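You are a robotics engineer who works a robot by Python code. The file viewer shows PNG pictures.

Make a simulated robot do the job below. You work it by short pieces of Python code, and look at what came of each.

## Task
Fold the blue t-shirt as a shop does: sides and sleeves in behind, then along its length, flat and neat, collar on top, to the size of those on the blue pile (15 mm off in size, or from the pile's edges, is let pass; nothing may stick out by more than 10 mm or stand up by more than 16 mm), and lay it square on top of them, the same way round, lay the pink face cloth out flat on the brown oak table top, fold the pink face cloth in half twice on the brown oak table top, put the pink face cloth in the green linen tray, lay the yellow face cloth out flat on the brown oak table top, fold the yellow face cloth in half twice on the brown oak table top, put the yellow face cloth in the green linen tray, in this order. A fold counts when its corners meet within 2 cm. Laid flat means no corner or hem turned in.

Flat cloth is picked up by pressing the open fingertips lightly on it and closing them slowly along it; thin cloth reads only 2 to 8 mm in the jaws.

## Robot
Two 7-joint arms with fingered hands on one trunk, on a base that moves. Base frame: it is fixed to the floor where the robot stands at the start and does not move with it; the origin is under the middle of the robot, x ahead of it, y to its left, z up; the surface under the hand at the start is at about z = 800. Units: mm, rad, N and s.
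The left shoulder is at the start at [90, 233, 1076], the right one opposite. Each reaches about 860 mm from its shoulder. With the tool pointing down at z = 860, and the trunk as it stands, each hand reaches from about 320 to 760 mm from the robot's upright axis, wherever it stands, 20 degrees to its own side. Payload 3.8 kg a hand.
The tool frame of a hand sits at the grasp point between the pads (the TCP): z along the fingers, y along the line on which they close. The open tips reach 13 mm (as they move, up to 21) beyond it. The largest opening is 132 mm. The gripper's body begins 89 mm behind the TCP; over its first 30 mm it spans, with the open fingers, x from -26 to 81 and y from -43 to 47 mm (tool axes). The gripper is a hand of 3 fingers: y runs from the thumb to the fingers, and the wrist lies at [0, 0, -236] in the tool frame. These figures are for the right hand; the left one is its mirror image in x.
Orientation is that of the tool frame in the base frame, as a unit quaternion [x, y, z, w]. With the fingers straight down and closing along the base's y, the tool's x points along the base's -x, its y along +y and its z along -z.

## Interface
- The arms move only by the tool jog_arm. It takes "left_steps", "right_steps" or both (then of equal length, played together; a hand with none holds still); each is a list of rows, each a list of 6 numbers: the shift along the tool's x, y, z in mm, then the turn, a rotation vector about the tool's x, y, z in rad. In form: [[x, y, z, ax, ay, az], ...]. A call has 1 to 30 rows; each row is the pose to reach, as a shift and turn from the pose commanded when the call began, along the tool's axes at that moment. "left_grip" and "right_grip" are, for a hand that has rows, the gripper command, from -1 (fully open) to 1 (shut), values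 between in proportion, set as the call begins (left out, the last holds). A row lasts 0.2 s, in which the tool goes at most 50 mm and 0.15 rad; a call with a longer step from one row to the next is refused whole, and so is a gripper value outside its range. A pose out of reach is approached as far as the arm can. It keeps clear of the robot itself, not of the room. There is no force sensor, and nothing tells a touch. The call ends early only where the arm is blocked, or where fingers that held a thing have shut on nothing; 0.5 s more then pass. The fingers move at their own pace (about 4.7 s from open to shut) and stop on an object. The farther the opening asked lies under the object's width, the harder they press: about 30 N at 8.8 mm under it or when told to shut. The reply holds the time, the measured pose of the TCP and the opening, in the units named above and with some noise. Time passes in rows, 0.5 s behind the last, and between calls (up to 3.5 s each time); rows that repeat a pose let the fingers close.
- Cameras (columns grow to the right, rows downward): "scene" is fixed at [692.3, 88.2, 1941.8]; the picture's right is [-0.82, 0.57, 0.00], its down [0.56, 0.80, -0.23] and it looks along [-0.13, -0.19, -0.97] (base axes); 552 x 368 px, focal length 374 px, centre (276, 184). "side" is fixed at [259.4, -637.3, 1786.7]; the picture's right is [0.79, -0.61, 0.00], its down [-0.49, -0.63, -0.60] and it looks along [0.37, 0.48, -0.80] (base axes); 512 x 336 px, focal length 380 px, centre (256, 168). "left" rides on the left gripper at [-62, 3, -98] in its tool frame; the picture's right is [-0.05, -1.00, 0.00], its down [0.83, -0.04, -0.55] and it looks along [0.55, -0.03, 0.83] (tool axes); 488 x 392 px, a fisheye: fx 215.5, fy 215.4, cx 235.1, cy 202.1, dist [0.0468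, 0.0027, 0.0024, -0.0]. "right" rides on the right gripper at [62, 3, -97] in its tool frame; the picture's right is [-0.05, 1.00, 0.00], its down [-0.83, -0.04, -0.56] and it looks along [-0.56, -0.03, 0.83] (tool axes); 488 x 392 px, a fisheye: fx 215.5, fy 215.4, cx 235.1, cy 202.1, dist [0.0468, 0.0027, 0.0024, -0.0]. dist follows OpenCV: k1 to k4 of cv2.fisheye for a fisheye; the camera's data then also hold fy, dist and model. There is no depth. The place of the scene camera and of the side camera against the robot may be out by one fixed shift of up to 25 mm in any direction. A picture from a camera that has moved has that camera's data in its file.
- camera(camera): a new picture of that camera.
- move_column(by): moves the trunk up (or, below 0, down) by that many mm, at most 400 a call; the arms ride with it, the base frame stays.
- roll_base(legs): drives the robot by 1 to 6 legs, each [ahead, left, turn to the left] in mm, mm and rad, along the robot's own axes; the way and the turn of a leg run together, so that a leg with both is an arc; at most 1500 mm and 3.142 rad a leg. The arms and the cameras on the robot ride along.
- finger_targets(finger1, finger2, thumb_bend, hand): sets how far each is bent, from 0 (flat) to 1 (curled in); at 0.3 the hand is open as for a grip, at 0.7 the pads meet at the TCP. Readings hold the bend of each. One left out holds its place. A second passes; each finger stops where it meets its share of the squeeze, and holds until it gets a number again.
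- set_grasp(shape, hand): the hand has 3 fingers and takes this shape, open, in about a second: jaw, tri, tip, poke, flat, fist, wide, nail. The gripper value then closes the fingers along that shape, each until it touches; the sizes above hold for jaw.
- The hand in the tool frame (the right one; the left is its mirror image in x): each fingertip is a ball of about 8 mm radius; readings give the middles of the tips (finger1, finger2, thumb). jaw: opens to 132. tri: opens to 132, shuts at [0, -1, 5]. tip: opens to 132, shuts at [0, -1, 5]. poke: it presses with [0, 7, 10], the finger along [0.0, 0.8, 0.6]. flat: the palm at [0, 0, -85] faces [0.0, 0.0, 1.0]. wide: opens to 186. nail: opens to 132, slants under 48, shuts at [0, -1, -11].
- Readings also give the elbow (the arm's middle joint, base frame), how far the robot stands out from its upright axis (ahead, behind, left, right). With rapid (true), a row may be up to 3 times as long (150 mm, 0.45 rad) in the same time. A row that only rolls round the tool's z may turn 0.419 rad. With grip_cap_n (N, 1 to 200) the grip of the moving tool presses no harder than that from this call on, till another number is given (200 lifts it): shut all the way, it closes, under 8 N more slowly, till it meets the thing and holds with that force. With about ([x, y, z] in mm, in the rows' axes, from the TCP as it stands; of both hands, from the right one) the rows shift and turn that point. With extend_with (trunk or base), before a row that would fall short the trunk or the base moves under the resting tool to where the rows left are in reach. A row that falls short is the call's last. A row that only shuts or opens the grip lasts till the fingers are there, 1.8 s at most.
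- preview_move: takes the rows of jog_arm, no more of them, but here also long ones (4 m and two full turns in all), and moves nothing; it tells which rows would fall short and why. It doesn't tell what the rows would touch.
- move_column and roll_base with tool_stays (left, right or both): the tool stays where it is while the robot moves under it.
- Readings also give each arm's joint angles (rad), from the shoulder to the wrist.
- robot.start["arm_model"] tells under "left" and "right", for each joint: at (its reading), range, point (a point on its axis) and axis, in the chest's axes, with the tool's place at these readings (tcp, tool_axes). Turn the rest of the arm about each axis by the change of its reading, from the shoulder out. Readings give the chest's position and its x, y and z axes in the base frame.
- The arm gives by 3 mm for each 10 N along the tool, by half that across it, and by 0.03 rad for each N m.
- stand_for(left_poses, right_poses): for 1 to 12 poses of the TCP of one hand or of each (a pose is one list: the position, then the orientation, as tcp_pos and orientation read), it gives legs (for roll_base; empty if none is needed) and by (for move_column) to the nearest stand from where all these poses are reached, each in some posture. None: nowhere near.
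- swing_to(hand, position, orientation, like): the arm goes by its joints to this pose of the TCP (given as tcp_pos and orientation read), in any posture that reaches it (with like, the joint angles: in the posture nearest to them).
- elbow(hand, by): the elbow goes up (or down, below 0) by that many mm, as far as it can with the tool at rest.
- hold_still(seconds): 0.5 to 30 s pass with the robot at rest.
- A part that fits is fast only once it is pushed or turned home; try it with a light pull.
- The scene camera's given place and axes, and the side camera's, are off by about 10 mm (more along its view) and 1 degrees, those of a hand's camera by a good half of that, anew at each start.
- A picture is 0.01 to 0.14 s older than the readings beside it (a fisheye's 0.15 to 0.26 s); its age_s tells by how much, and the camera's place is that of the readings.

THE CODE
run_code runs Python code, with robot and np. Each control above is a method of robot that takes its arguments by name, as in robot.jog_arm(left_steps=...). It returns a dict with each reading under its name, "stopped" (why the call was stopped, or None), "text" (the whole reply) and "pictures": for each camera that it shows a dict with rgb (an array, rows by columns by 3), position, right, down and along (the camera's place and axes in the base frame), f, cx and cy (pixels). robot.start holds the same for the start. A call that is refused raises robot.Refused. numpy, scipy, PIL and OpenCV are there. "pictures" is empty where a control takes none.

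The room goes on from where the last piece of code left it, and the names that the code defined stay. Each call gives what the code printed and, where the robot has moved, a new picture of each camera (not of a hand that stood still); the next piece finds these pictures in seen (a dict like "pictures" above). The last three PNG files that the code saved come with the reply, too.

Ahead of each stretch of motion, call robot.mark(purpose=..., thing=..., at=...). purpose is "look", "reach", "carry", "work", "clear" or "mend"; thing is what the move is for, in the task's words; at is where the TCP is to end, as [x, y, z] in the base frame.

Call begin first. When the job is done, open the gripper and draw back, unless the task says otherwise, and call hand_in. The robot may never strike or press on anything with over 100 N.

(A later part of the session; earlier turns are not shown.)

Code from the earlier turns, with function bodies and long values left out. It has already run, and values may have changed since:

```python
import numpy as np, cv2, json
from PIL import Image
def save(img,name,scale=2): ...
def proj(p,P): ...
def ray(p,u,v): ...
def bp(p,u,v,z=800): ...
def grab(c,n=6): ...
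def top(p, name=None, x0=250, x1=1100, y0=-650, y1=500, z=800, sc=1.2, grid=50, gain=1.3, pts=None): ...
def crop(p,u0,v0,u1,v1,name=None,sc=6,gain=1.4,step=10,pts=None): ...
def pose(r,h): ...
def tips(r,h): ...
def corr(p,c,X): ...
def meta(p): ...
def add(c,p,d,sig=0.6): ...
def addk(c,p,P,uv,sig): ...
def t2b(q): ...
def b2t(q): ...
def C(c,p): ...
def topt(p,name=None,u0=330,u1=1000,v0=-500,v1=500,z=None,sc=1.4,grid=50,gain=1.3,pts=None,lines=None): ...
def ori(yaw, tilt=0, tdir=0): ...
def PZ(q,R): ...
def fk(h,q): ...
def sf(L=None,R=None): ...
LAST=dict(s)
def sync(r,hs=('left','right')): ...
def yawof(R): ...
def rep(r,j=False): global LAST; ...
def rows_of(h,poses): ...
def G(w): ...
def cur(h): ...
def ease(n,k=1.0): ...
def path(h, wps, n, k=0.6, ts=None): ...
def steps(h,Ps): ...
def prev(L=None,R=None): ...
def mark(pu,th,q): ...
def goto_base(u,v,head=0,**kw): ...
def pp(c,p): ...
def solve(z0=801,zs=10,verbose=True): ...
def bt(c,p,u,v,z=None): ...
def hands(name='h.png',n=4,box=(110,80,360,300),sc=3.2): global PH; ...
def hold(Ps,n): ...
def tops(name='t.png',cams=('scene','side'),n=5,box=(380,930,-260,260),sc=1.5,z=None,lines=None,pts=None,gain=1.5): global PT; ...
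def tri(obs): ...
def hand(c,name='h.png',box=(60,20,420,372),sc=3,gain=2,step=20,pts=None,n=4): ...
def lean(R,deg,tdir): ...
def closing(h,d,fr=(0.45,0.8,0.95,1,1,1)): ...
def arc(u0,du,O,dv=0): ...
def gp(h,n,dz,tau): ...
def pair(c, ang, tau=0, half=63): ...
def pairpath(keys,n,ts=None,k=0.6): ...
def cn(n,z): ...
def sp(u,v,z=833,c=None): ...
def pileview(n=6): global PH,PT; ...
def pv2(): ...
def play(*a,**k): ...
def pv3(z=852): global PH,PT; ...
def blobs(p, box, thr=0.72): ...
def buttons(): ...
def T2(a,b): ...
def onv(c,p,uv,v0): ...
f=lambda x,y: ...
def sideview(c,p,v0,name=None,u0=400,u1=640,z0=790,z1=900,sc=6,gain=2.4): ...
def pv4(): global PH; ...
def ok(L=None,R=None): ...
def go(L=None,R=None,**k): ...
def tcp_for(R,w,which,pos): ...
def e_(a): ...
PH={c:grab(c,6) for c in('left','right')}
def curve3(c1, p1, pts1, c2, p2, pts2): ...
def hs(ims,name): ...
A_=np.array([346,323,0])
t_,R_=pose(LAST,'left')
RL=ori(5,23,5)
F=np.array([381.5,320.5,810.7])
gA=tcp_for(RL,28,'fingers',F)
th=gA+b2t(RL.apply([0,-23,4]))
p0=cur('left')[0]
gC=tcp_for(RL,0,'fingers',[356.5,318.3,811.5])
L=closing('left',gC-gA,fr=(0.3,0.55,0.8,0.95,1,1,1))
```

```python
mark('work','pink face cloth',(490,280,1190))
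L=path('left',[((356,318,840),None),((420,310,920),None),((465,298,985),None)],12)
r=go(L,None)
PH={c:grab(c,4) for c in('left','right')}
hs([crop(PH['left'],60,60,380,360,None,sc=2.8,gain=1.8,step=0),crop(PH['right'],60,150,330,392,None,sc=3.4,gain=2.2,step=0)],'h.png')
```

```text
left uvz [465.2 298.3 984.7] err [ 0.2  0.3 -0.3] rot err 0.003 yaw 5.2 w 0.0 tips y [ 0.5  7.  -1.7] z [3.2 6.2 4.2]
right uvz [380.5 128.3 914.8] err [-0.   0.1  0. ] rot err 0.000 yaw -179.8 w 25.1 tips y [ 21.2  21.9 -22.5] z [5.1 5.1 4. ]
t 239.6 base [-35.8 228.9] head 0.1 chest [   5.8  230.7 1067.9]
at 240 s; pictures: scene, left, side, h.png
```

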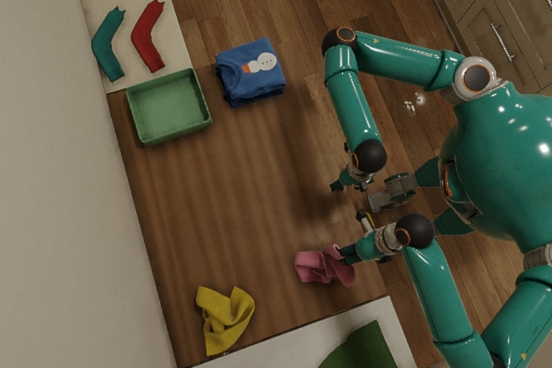

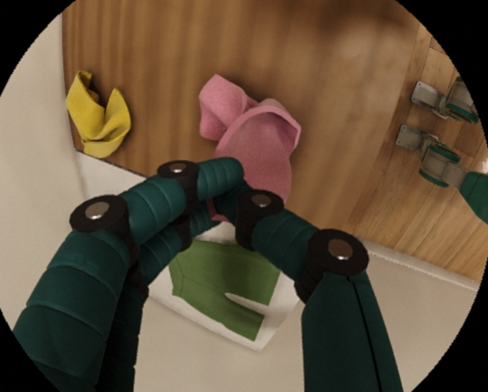

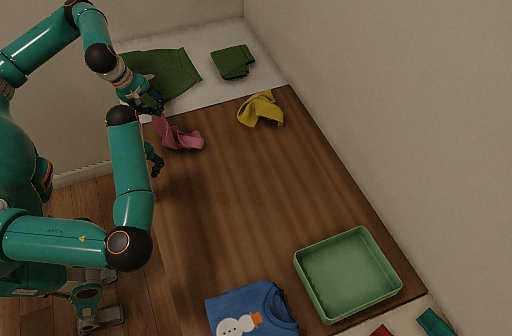

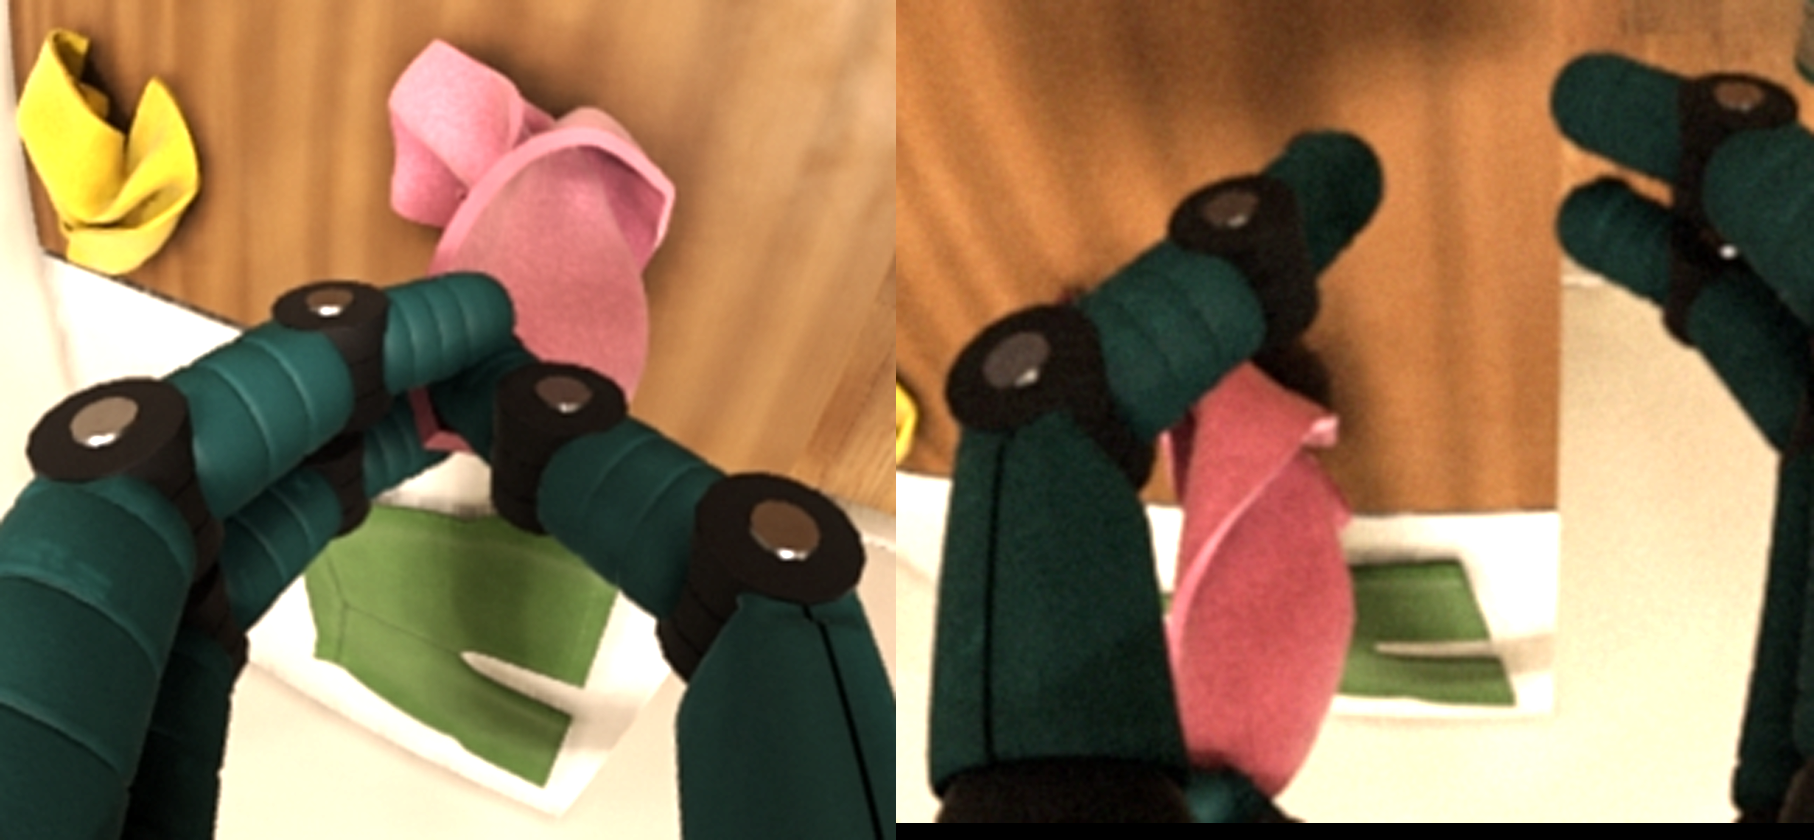

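```python
L=path('left',[((490,285,1100),None),((500,275,1225),None)],11)
r=go(L,None)
PH={c:grab(c,4) for c in('left','right')}; PT={c:grab(c,4) for c in('scene','side')}
hs([crop(PH['left'],100,60,340,300,None,sc=2.8,gain=1.8,step=0),crop(PH['right'],60,150,330,392,None,sc=3.4,gain=2.2,step=0)],'h.png')
hs([crop(PT['side'],110,20,250,180,None,sc=6,gain=1.8,step=10),crop(PT['scene'],270,200,400,330,None,sc=6,gain=1.8,step=10)],'t.png')
```

```text
left uvz [ 500.1  275.6 1224.9] err [ 0.1  0.6 -0.1] rot err 0.004 yaw 5.0 w 0.0 tips y [ 0.5  7.  -1.7] z [3.2 6.2 4.2]
right uvz [380.5 128.2 914.8] err [0. 0. 0.] rot err 0.000 yaw -179.8 w 25.1 tips y [ 21.2  21.9 -22.5] z [5.1 5.1 4. ]
t 242.6 base [-35.8 228.9] head 0.1 chest [   5.9  230.7 1067.5]
at 250 s; pictures: scene, left, side, h.png, t.png
```

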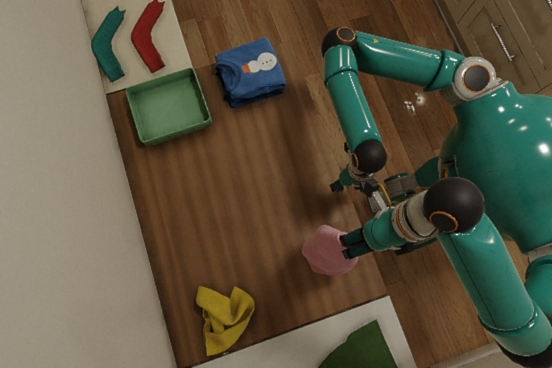

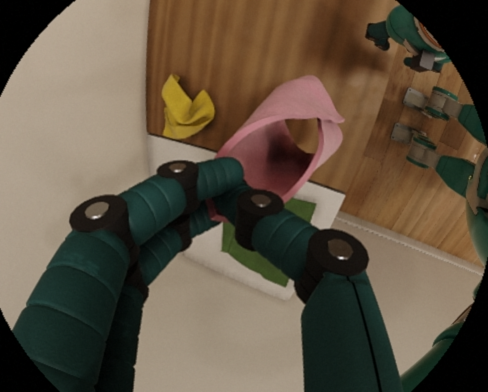

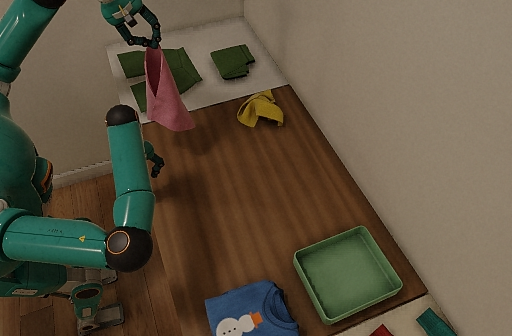

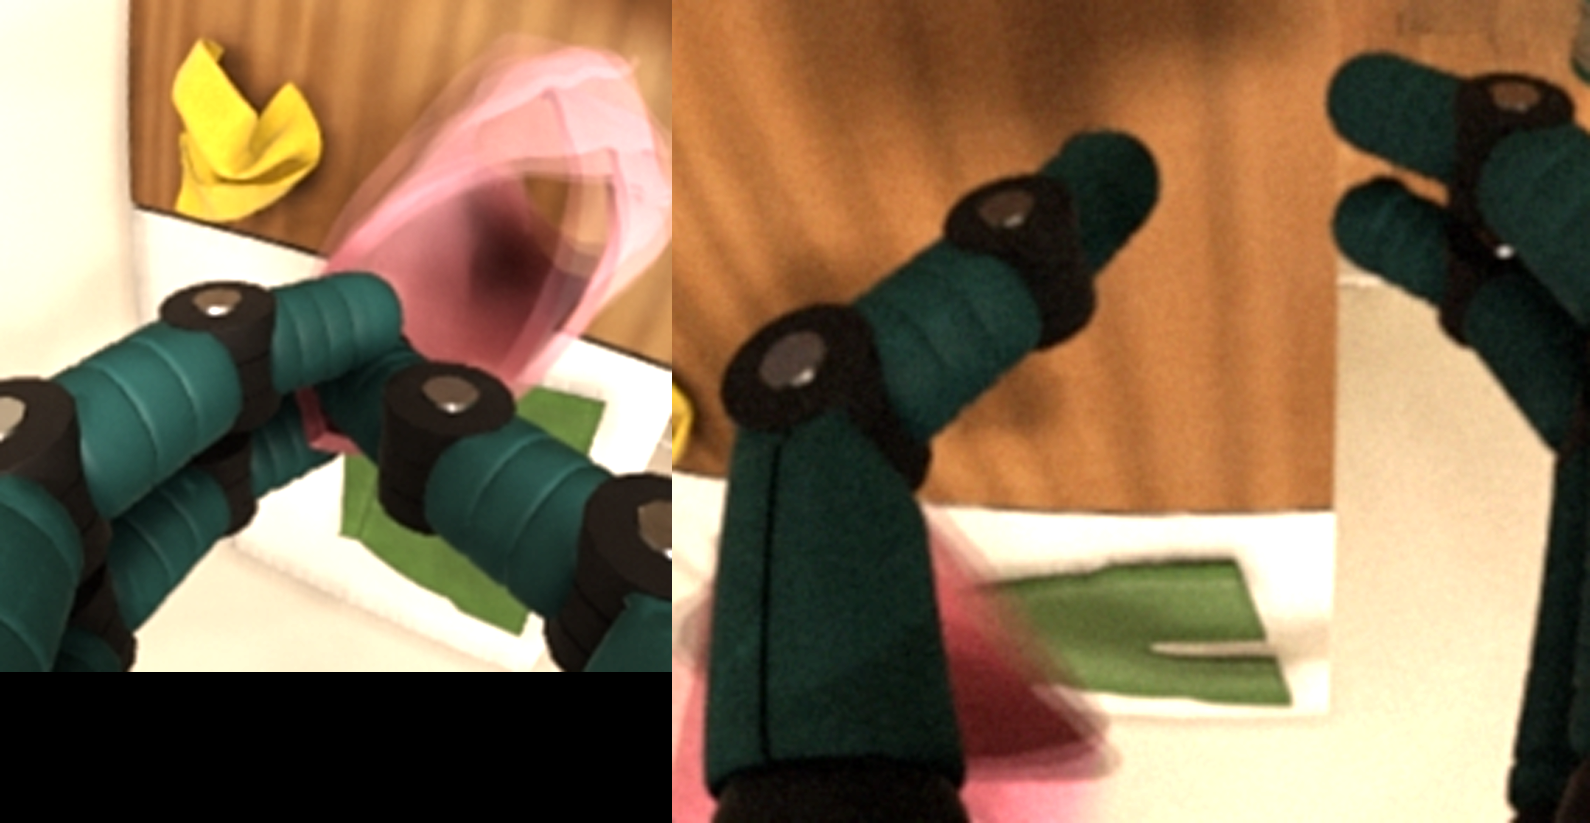

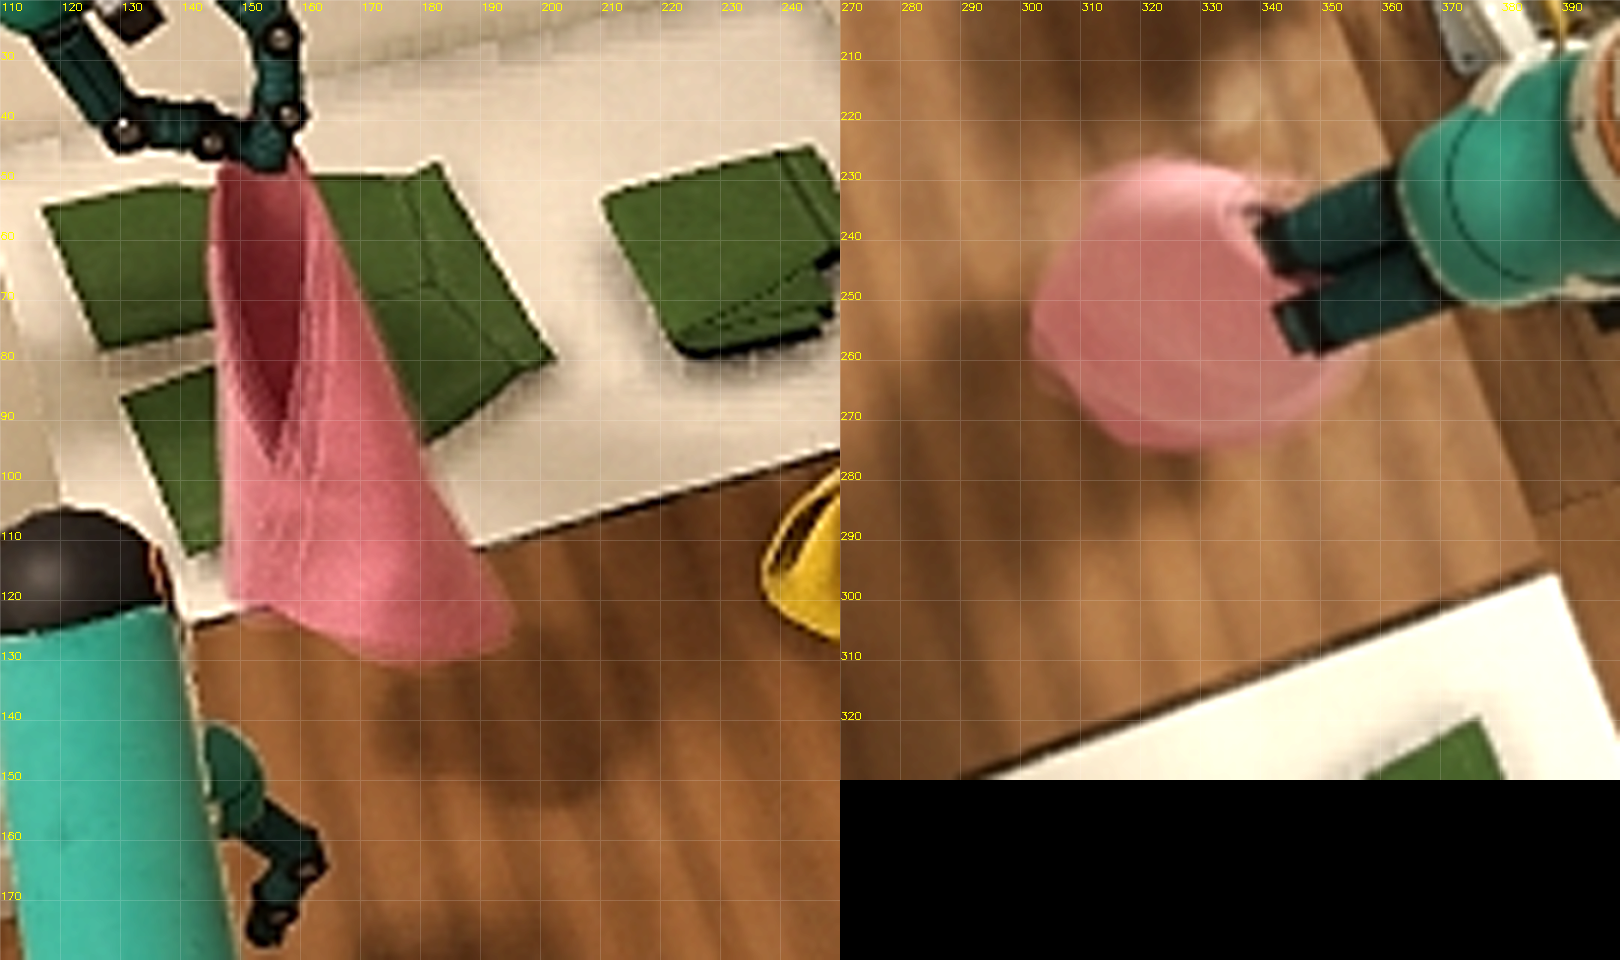

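```python
a1=grab('left',1); s1=grab('side',1); a2=grab('left',1); r1=grab('right',1)
hs([crop(a1,190,50,380,240,None,sc=4.4,gain=1.7,step=10),crop(a2,190,50,380,240,None,sc=4.4,gain=1.7,step=10)],'h.png')
hs([crop(s1,120,30,220,150,None,sc=7,gain=1.8,step=10),crop(r1,20,260,240,392,None,sc=5,gain=2.2,step=10)],'t.png')
```

```text
at 250 s; pictures: h.png, t.png
```

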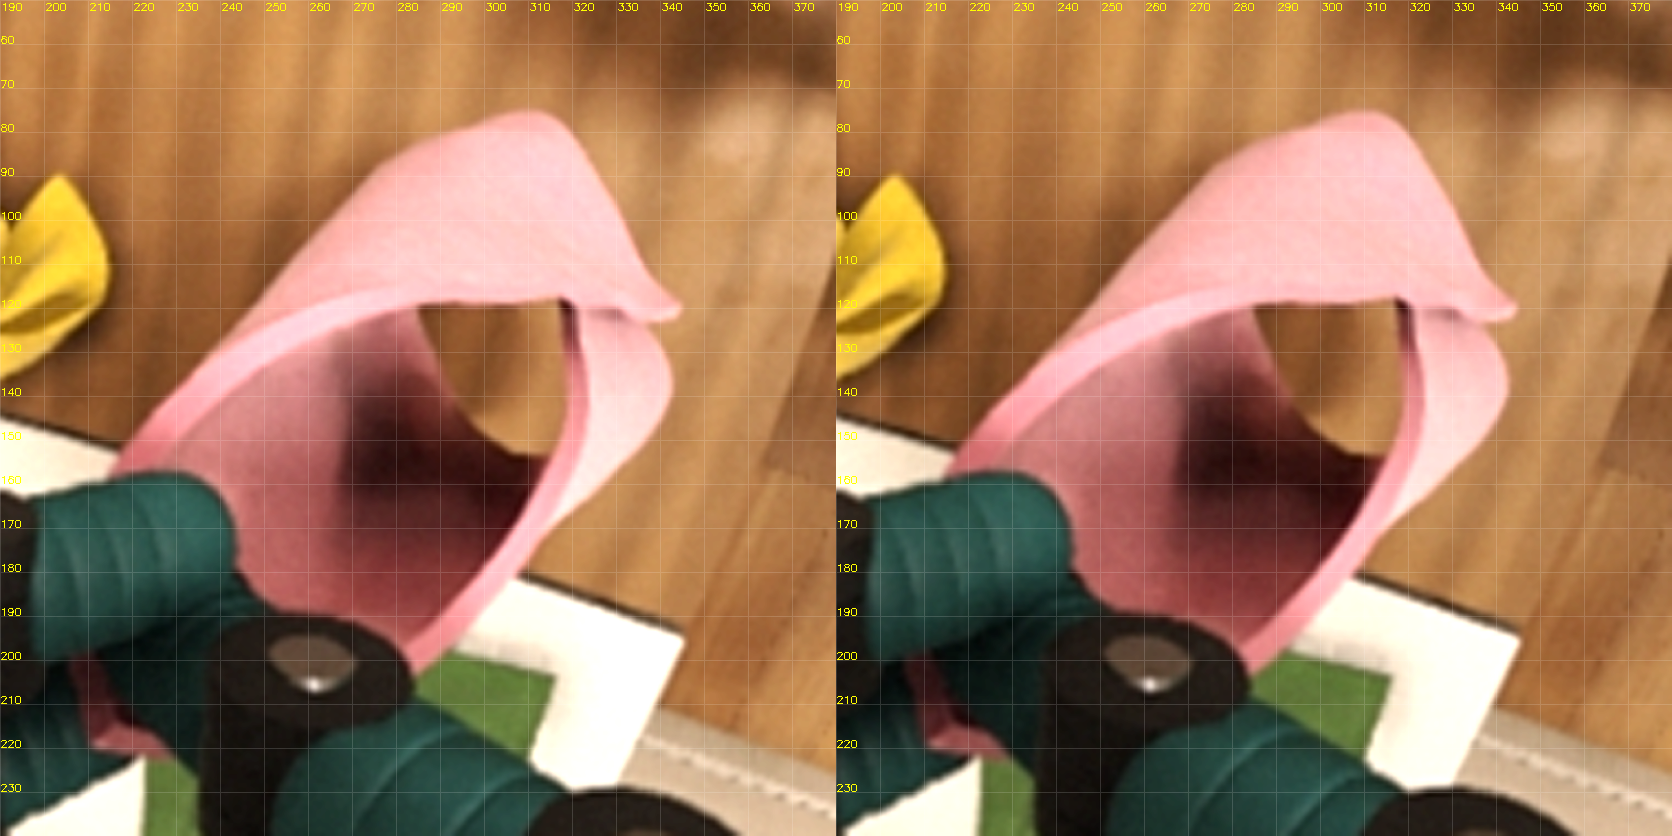

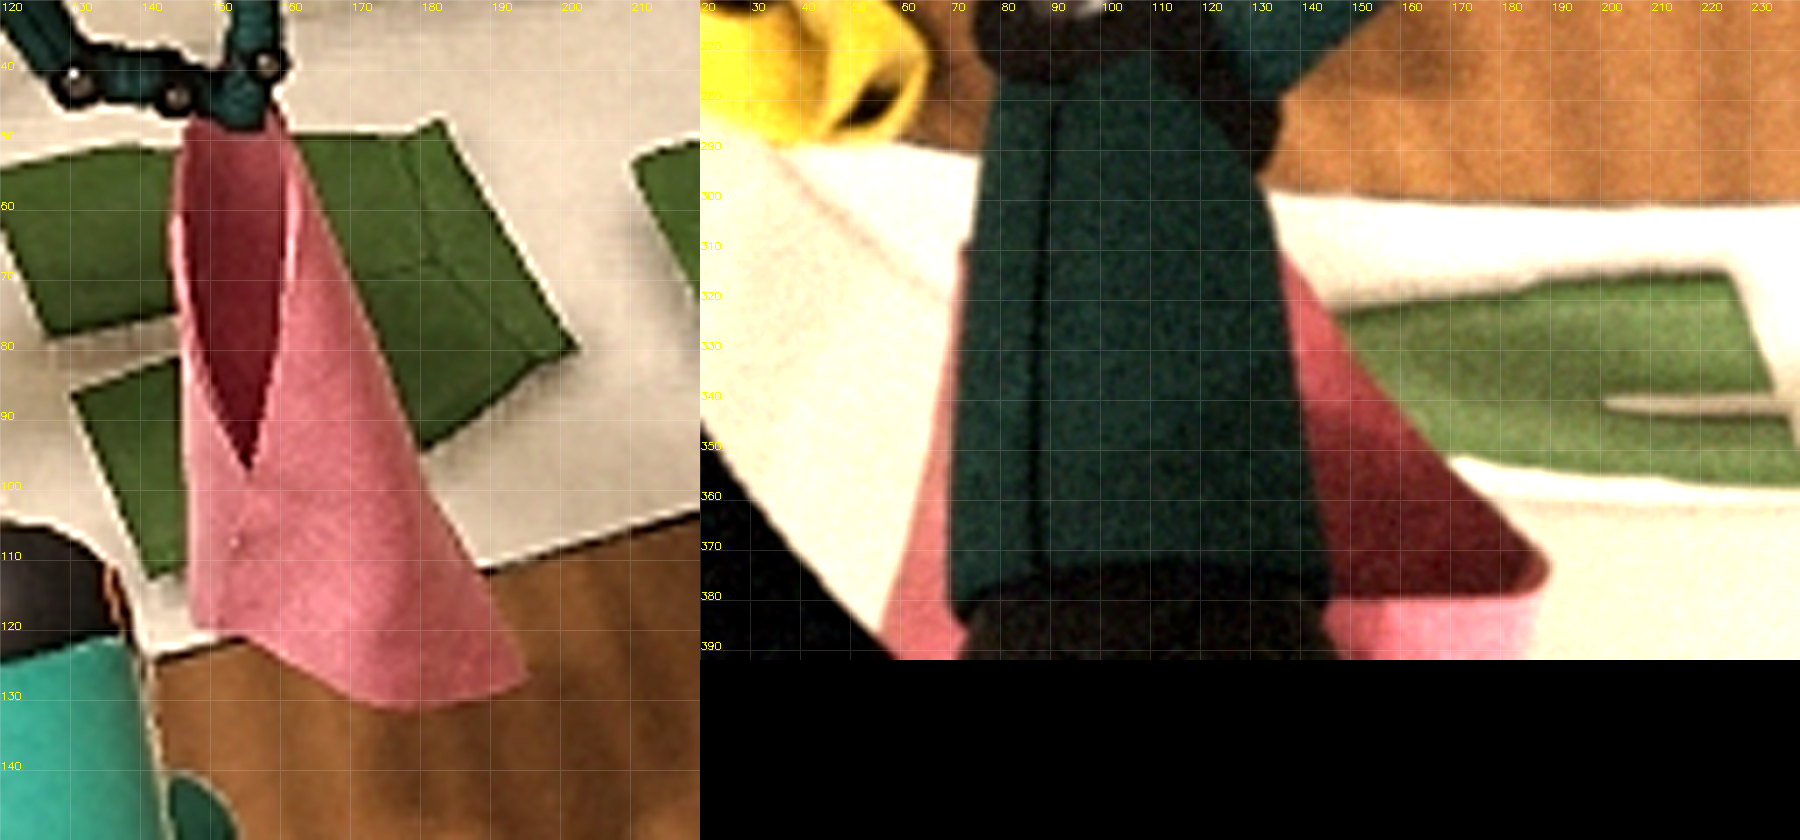

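```python
PH={c:grab(c,6) for c in('left','right')}; PT={c:grab(c,10) for c in('scene','side')}
D_=b2t(tri([('left',PH['left'],(345,120.5)),('side',PT['side'],(146.7,119.3))])); print('D',D_, proj(C('left',PH['left']),t2b(D_)),proj(C('side',PT['side']),t2b(D_)))
print('AD',curve3('left',PH['left'],[(340,122),(330,120),(317,117.5),(290,118),(265,120),(245,128),(225,145)],'side',PT['side'],[(146.7,119.3),(150,113),(153,106),(155.5,97),(159,82),(161.5,66),(162,56),(159,47)]))
print('DC',curve3('left',PH['left'],[(338,114),(330,100),(322,84),(312,75.5),(295,79),(278,86)],'side',PT['side'],[(146.7,119.5),(155,121),(163,125.5),(171,130),(179,131.5),(188,130),(195,127)]))
hs([crop(PT['side'],130,60,210,140,None,sc=11,gain=1.8,step=10),crop(PT['scene'],290,210,380,290,None,sc=10,gain=1.8,step=10,pts=[proj(C('scene',PT['scene']),t2b(D_))])],'t.png')
```

```text
D [ 432.8  257.  1000. ] [347.6 121.7] [148.1 119.1]
AD [[ 444.1  257.4 1021.8    0.1]
 [ 457.7  255.  1047.8    0. ]
 [ 472.   251.  1083.5    0.1]
 [ 491.3  249.9 1130.8    0.1]
 [ 502.3  248.7 1165.     0.2]
 [ 508.6  251.9 1183.8    0.1]
 [ 512.   258.3 1202.     0. ]]
DC [[447.4 252.1 992.2   0. ]
 [462.7 237.5 985.8   0.1]
 [478.8 219.3 981.    0.1]
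 [495.3 211.2 973.    0.1]
 [521.  222.1 951.8   0.1]
 [548.8 239.8 933.8   0.1]]
at 250 s; pictures: t.png
```

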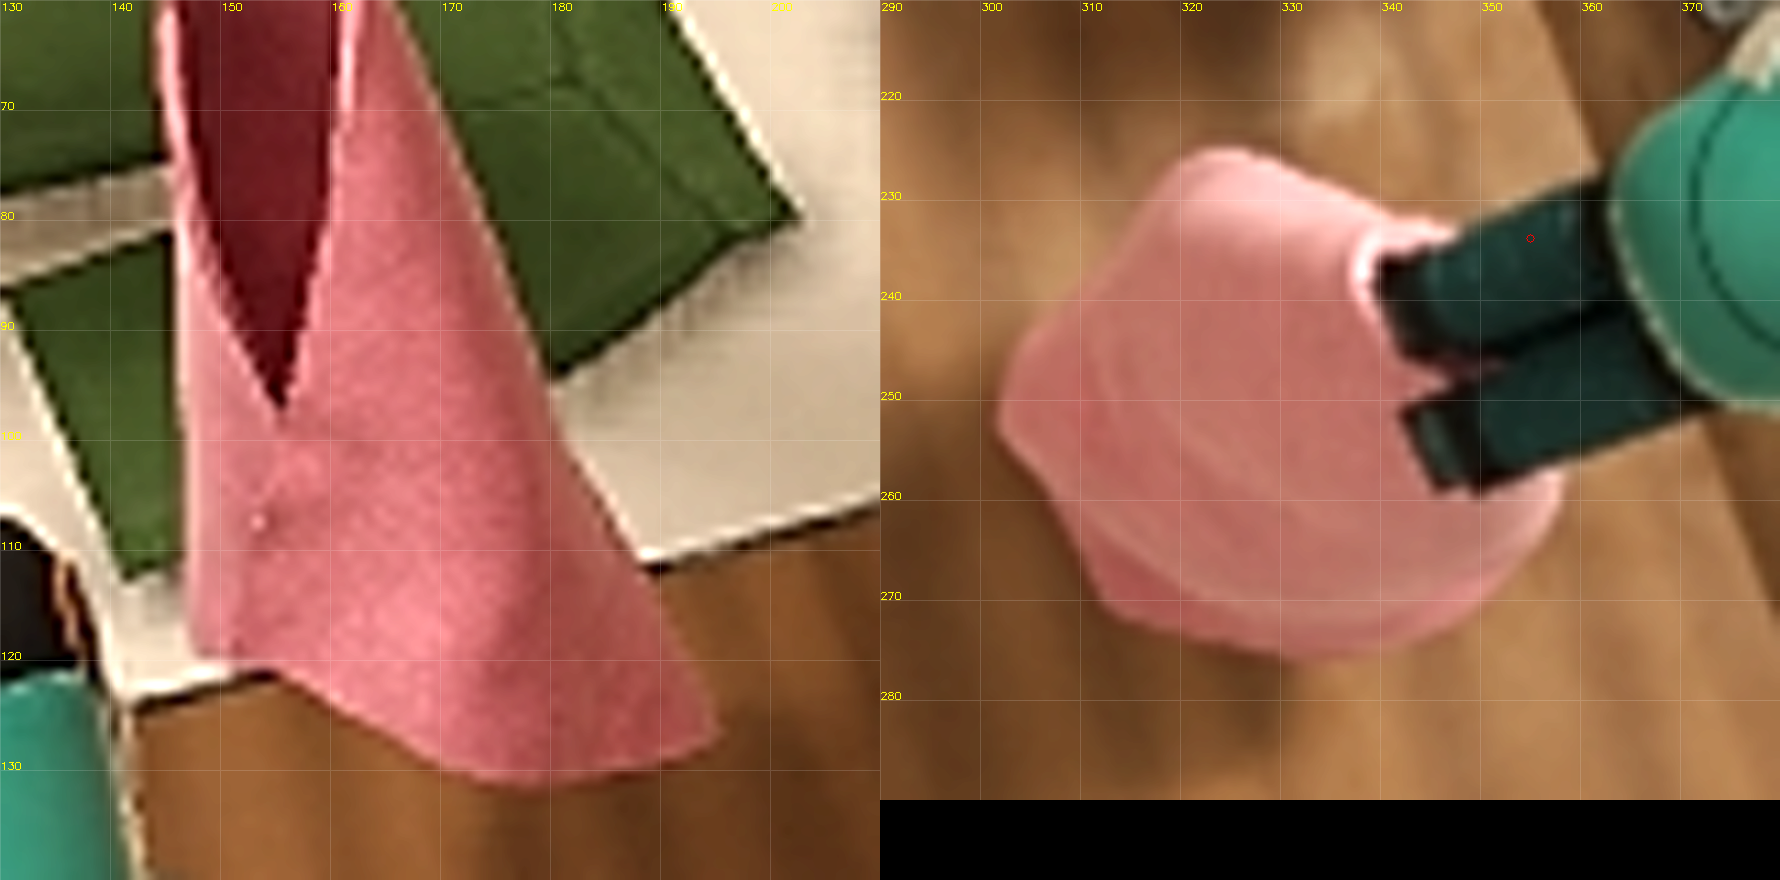

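```python
import time, os, shutil, sys
print(os.cpu_count(), sys.version)
for m in('numba','torch','jax'):
    try: __import__(m); print(m,'yes')
    except Exception as e: print(m,'no')
D_=b2t(tri([('left',PH['left'],(345,120.5)),('side',PT['side'],(151,119.5))])); print('D',D_, proj(C('left',PH['left']),t2b(D_)),proj(C('side',PT['side']),t2b(D_)))
for q in((302,252),(312,271)):
    C_=b2t(tri([('scene',PT['scene'],q),('side',PT['side'],(195,127))])); print('C',C_, proj(C('scene',PT['scene']),t2b(C_)),proj(C('side',PT['side']),t2b(C_)))
```

```text
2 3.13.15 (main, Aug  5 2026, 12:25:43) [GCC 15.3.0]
numba no
torch no
jax no
D [438.2 256.8 996.3] [343.6 119.9] [150.3 119.6]
C [560.9 255.9 917.6] [302.6 251.9] [195.5 127. ]
C [557.6 309.7 864.2] [308.7 271.3] [192.2 127. ]
at 250 s; pictures: none, as the robot has not moved
```

```python
import scipy.sparse as sps
class Cloth:
    def __init__(s,Ls=0.26,n=17,lb=0.025,c=12.,mu=0.4):
        s.n=n; g=np.linspace(0,Ls,n); U,V=np.meshgrid(g,g,indexing='ij'); s.uv=np.c_[U.ravel(),V.ravel()]; s.mu=mu
        I=lambda i,j:i*n+j; T=[]
        for i in range(n-1):
            for j in range(n-1):
                if (i+j)%2: T+=[(I(i,j),I(i+1,j),I(i,j+1)),(I(i+1,j),I(i+1,j+1),I(i,j+1))]
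                else: T+=[(I(i,j),I(i+1,j),I(i+1,j+1)),(I(i,j),I(i+1,j+1),I(i,j+1))]
        s.T=np.array(T); h=Ls/(n-1); N=n*n
        s.m=np.bincount(s.T.ravel(),minlength=N)*h*h/6
        ed={}
        for t in T:
            for a in range(3): ed.setdefault(tuple(sorted((t[a],t[(a+1)%3]))),[]).append(t[(a+2)%3])
        E=np.array(list(ed)); s.l0=np.linalg.norm(s.uv[E[:,0]]-s.uv[E[:,1]],axis=1)
        s.k=np.where(s.l0>1.2*h,0.15,1.0)*c*c
        s.D=sps.csr_matrix((np.r_[np.ones(len(E)),-np.ones(len(E))],(np.r_[np.arange(len(E)),np.arange(len(E))],np.r_[E[:,1],E[:,0]])),shape=(len(E),N)); s.Dt=s.D.T.tocsr()
        cot=lambda a,b:(a@b)/abs(a[0]*b[1]-a[1]*b[0]); Q=sps.lil_matrix((N,N))
        for (a,b),o in ed.items():
            if len(o)<2: continue
            x0,x1,x2,x3=s.uv[[a,b,o[0],o[1]]]; e0=x1-x0
            c01,c02,c03,c04=cot(e0,x2-x0),cot(e0,x3-x0),cot(-e0,x2-x1),cot(-e0,x3-x1)
            K=np.array([c03+c04,c01+c02,-c01-c03,-c02-c04]); ix=[a,b,o[0],o[1]]
            Q[np.ix_(ix,ix)]+=np.outer(K,K)/(h*h)
        s.Q=Q.tocsr()*9.81*lb**3; s.dt=0.28*h/c; s.x=np.c_[s.uv,np.zeros(N)]; s.v=np.zeros((N,3))
    def run(s,Tt,pin,damp=3.,floor=0.002):
        k=int(Tt/s.dt); mi=1/s.m[:,None]
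        for it in range(k):
            d=s.D@s.x; l=np.sqrt((d*d).sum(1)); f=-(s.Dt@(d*(s.k*(1-s.l0/l))[:,None]))-s.Q@(s.x+0.004*s.v)
            s.v+=s.dt*(f*mi); s.v[:,2]-=9.81*s.dt; s.v*=1-damp*s.dt
            pen=np.maximum((floor-s.x[:,2])/s.dt-s.v[:,2],0); s.v[:,2]+=pen
            vt=np.hypot(s.v[:,0],s.v[:,1])+1e-9; s.v[:,:2]*=np.maximum(1-s.mu*pen/vt,0)[:,None]
            if pin:
                ix,P=pin((it+1)/k); s.v[ix]=(P-s.x[ix])/s.dt
            s.x+=s.dt*s.v
def draw(cl,ctr=None,sc=700,W=300):
    x=cl.x; out=[]; ctr=x.mean(0) if ctr is None else ctr
    for a,b,d,sg in((0,1,2,1),(0,2,1,-1)):
        im=np.full((W+40,W,3),235,np.uint8); P=np.c_[W/2+(x[:,a]-ctr[a])*sc,W/2+20-(x[:,b]-ctr[b])*sc]
        nr=np.cross(x[cl.T[:,1]]-x[cl.T[:,0]],x[cl.T[:,2]]-x[cl.T[:,0]]); nr/=np.linalg.norm(nr,axis=1)[:,None]
        for i in np.argsort(sg*x[cl.T,d].mean(1)):
            w=nr[i,d]*sg; col=(np.array([255,120,140]) if w>0 else np.array([110,140,255]))*(0.45+0.55*abs(w))
            cv2.fillConvexPoly(im,P[cl.T[i]].astype(np.int32),tuple(int(c) for c in col))
        n=cl.n
        for nm,i in zip('ABCD',(0,n-1,n*n-1,n*(n-1))): cv2.putText(im,nm,tuple(P[i].astype(int).tolist()),0,0.5,(0,0,0),1)
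        out.append(im)
    return np.vstack(out)
def cone0(cl,zA=0.42,r=0.05):
    # diagonal vertical, concave toward -x
    a=(cl.uv[:,0]+cl.uv[:,1])/2**.5; b=(cl.uv[:,0]-cl.uv[:,1])/2**.5
    cl.x=np.c_[-r*(1-np.cos(b/r)),r*np.sin(b/r),zA-a]; cl.v[:]=0
t0=time.time(); ims=[]
for lb in(0.015,0.022,0.03,0.04):
    cl=Cloth(lb=lb); cone0(cl); ix=[0,1,cl.n]; P_=cl.x[ix].copy()
    cl.run(2.0,lambda f:(ix,P_),damp=5); ims.append(draw(cl)); n=cl.n
    print(lb,np.round(cl.x[[n-1,n*n-1,n*(n-1)]]*1000).tolist(),time.time()-t0)
hs(ims,'t.png')
```

```text
0.015 [[-48.0, 48.0, 176.0], [39.0, 0.0, 33.0], [-48.0, -48.0, 176.0]] 0.5483627319335938
0.022 [[-100.0, -2.0, 184.0], [44.0, 0.0, 34.0], [-100.0, 2.0, 184.0]] 1.0815908908843994
0.03 [[-106.0, -86.0, 199.0], [32.0, 0.0, 33.0], [-106.0, 86.0, 199.0]] 1.61997389793396
0.04 [[37.0, -170.0, 221.0], [-4.0, 0.0, 33.0], [37.0, 170.0, 221.0]] 2.1634292602539062
at 250 s; pictures: t.png
```

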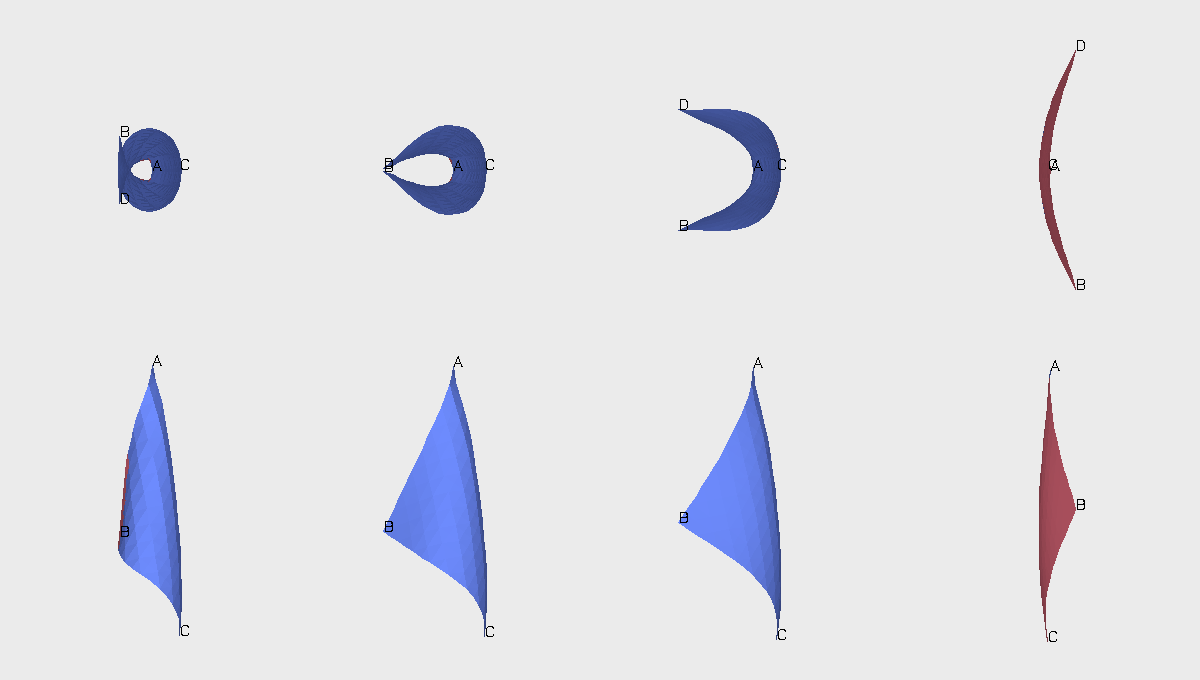

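```python
import copy
def trial(lb,ang,dist=0.45,zend=0.02,Tt=3.,shots=(0.35,0.6,1.0),mu=0.4):
    cl=Cloth(lb=lb,mu=mu); cone0(cl,zA=0.39); ix=[0]; P_=cl.x[ix].copy()
    cl.run(1.5,lambda f:(ix,P_),damp=5); d=np.array([np.cos(np.radians(ang))*dist,np.sin(np.radians(ang))*dist,zend-0.39]); out=[]; a=0
    for b in shots:
        cl.run(Tt*(b-a),lambda f:(ix,P_+d*(a+(b-a)*f)),damp=2); a=b; out.append(draw(cl,sc=450,W=200))
    return np.hstack(out)
rows=[]
for lb in(0.016,0.021):
    rows.append(np.hstack([trial(lb,a) for a in(0,90,180)]))
Image.fromarray(np.vstack(rows)).save('t.png')
```

```text
at 250 s; pictures: t.png
```

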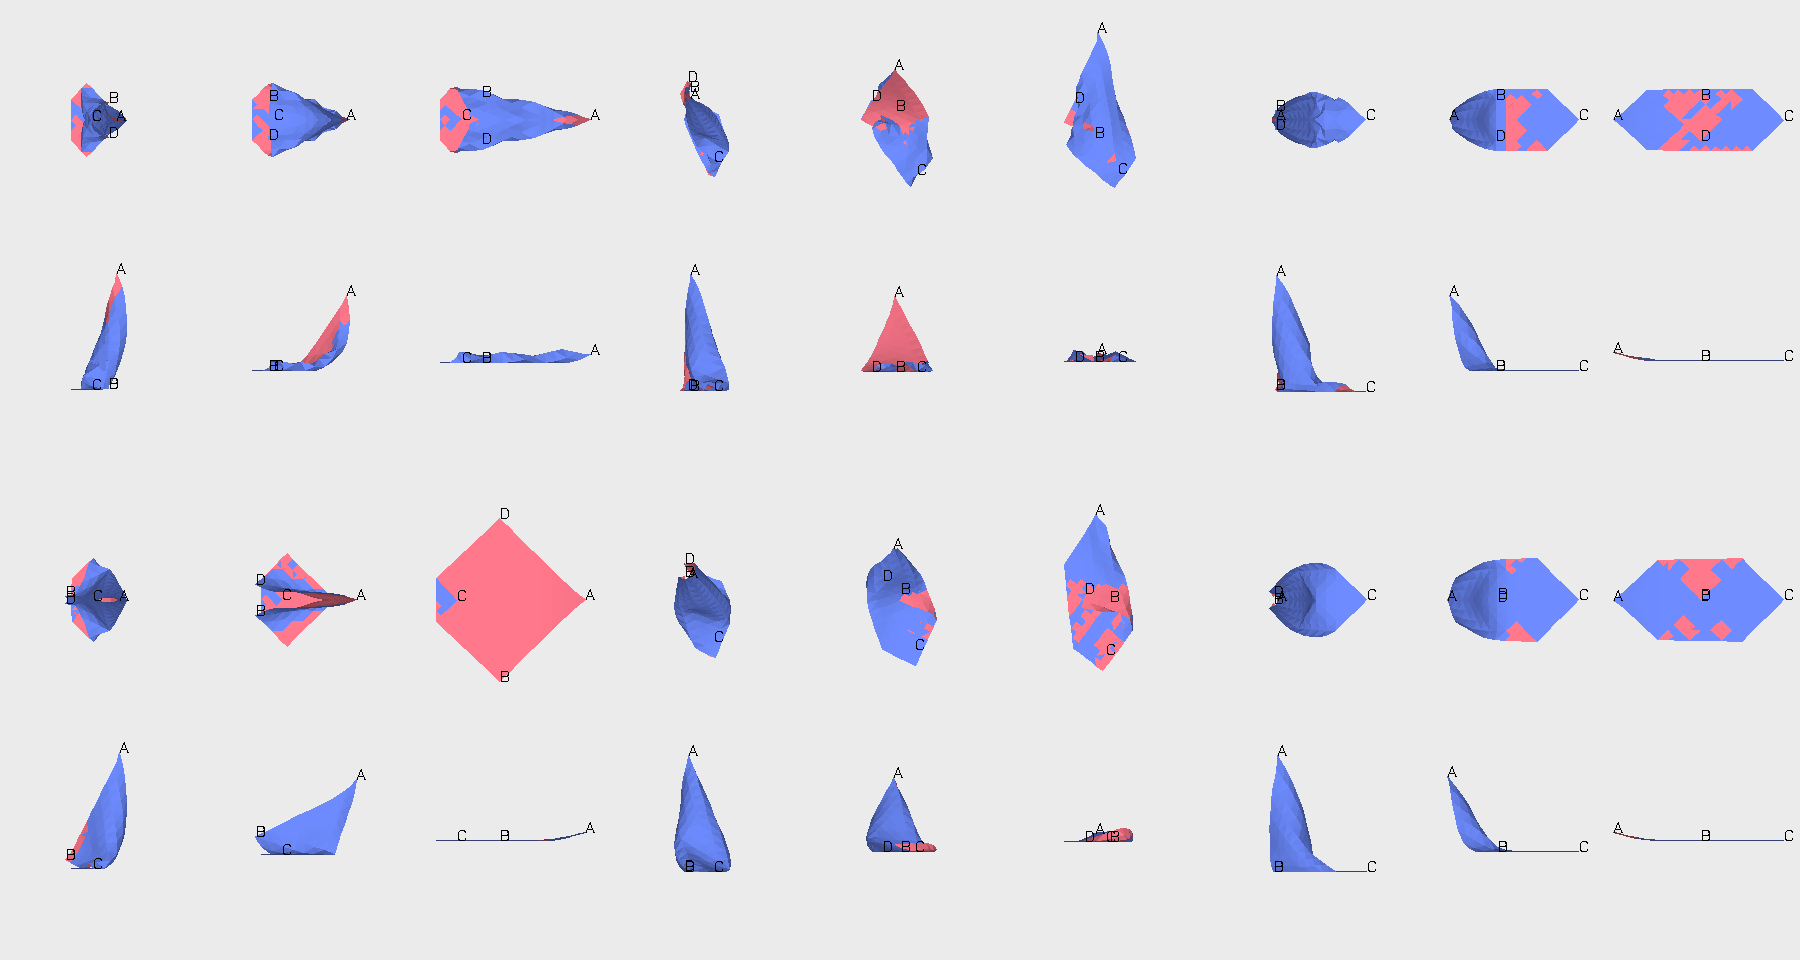

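```python
def trial2(lb,wp,mu=0.4,sp=0.15,shots=None):
    cl=Cloth(lb=lb,mu=mu); cone0(cl,zA=0.40); ix=[0]; P_=cl.x[ix].copy()
    cl.run(1.5,lambda f:(ix,P_),damp=5); zc=0.40-cl.x[-1,2]; out=[]
    for k,w in enumerate(wp):
        a=cl.x[ix].copy(); b=np.array([[w[0],0,w[1]+(zc-0.367)]])
        cl.run(np.linalg.norm(b-a)/sp,lambda f:(ix,a+(b-a)*f),damp=2); out.append(draw(cl,sc=400,W=170))
    return np.hstack(out)
W1=[(0.04,0.36),(0.12,0.33),(0.2,0.28),(0.28,0.21),(0.36,0.12),(0.44,0.03)]
W2=[(0.04,0.36),(0.12,0.33),(0.16,0.26),(0.19,0.18),(0.26,0.10),(0.40,0.03)]
Image.fromarray(np.vstack([np.hstack([trial2(lb,W1),trial2(lb,W2)]) for lb in(0.017,0.019,0.021)])).save('t.png')
```

```text
at 250 s; pictures: none, as the robot has not moved
```

```python
im=np.array(Image.open('t.png')); print(im.shape); Image.fromarray(cv2.resize(im,None,fx=0.9,fy=0.9,interpolation=cv2.INTER_AREA)).save('a.png')
```

```text
(1260, 2040, 3)
at 250 s; pictures: a.png
```

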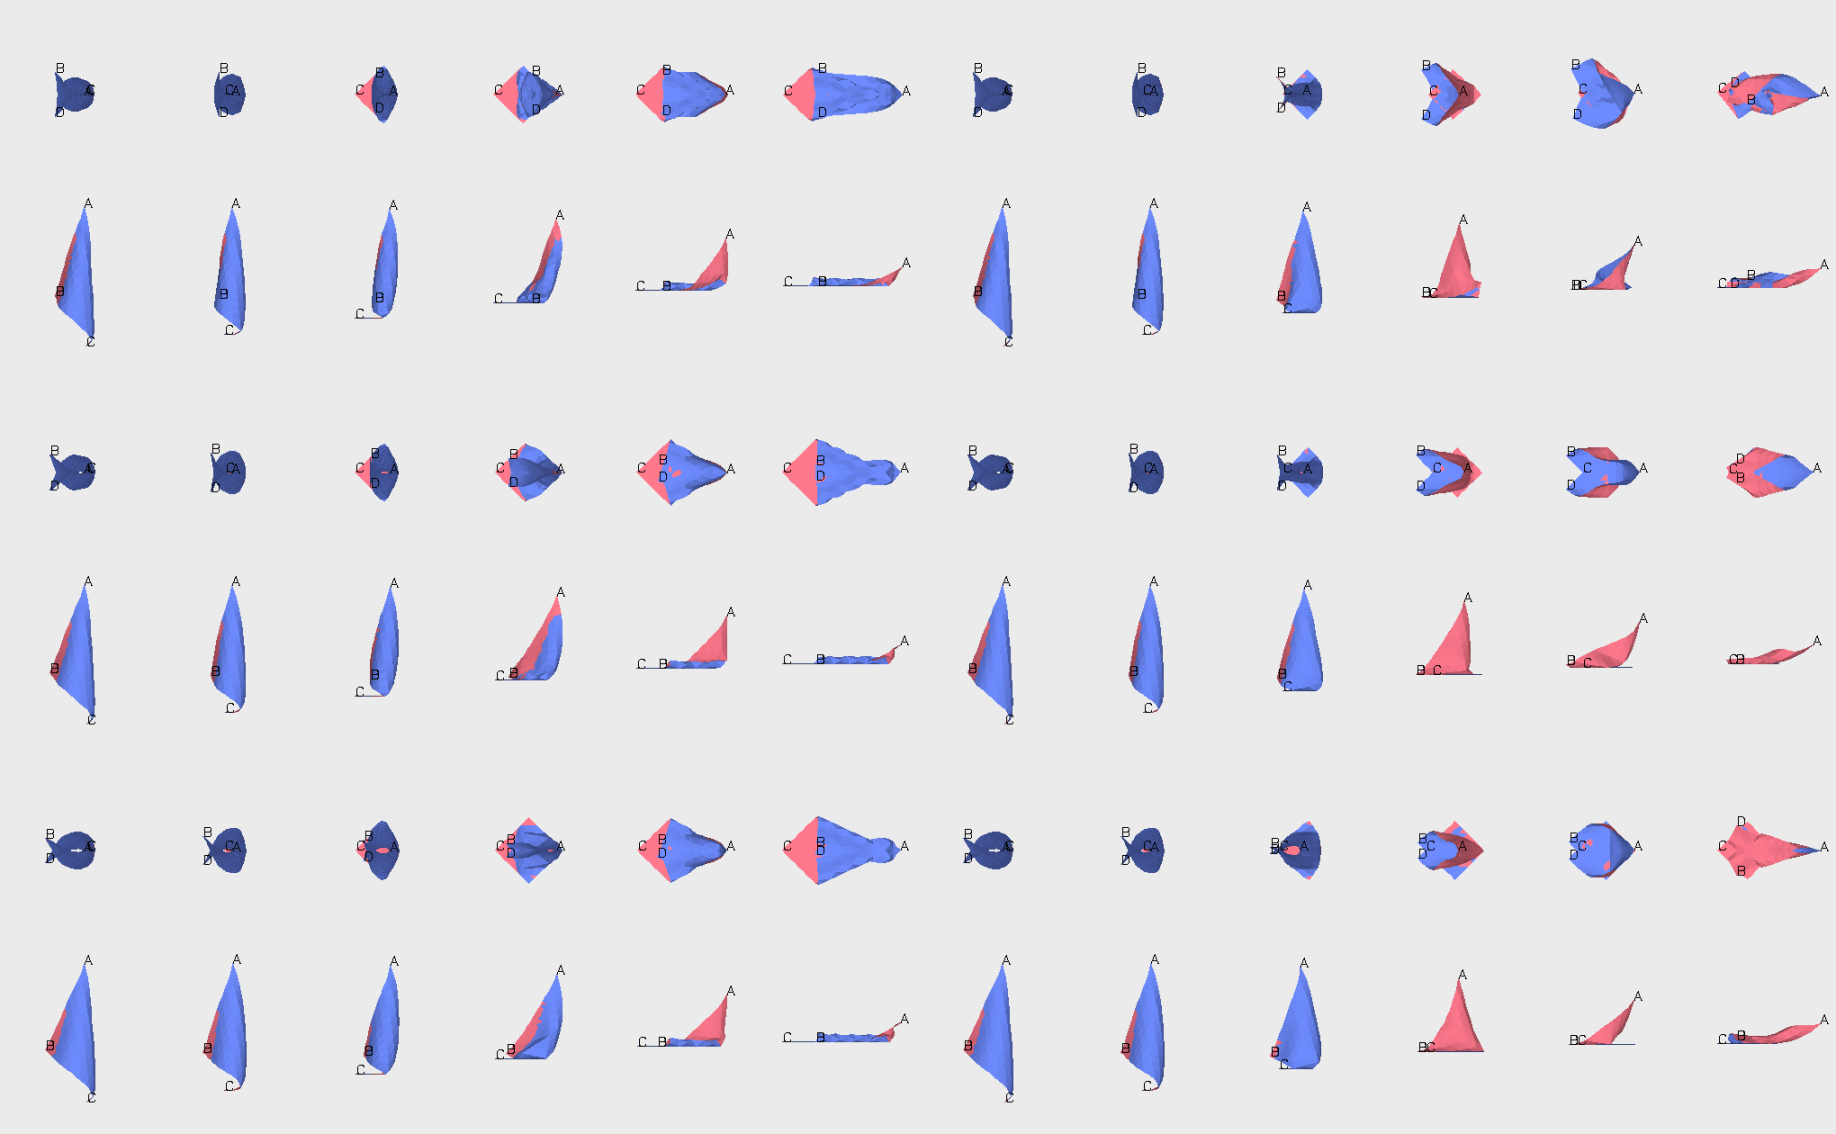

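```python
mark('work','pink face cloth',(555,300,1075))
RL=ori(25,18,10)
L=path('left',[((492,232,1178),ori(18,21,8)),((515,250,1152),RL),((543,285,1115),RL),((555,300,1075),RL)],18,k=0.5)
r=go(L,None)
def look(lb=(150,30,420,270),sb=(130,50,260,190),cb=(260,190,390,310),rb=(40,150,300,392),n=3):
    global PH,PT
    PH={c:grab(c,n) for c in('left','right')}; PT={c:grab(c,n+3) for c in('scene','side')}
    hs([crop(PH['left'],*lb,None,sc=3.3,gain=1.7,step=20),crop(PH['right'],*rb,None,sc=3.3,gain=2.2,step=20)],'h.png')
    hs([crop(PT['side'],*sb,None,sc=6.5,gain=1.8,step=10),crop(PT['scene'],*cb,None,sc=6.5,gain=1.8,step=10)],'t.png')
look()
```

```text
left uvz [ 555.3  300.7 1075.1] err [0.3 0.7 0.1] rot err 0.003 yaw 25.9 w 0.0 tips y [ 0.5  7.  -1.7] z [3.2 6.2 4.2]
right uvz [380.5 128.2 914.8] err [0. 0. 0.] rot err 0.000 yaw -179.8 w 25.1 tips y [ 21.2  21.9 -22.5] z [5.1 5.1 4. ]
t 253.6 base [-35.8 228.9] head 0.1 chest [   5.8  230.8 1068.3]
at 254 s; pictures: scene, left, side, h.png, t.png
```

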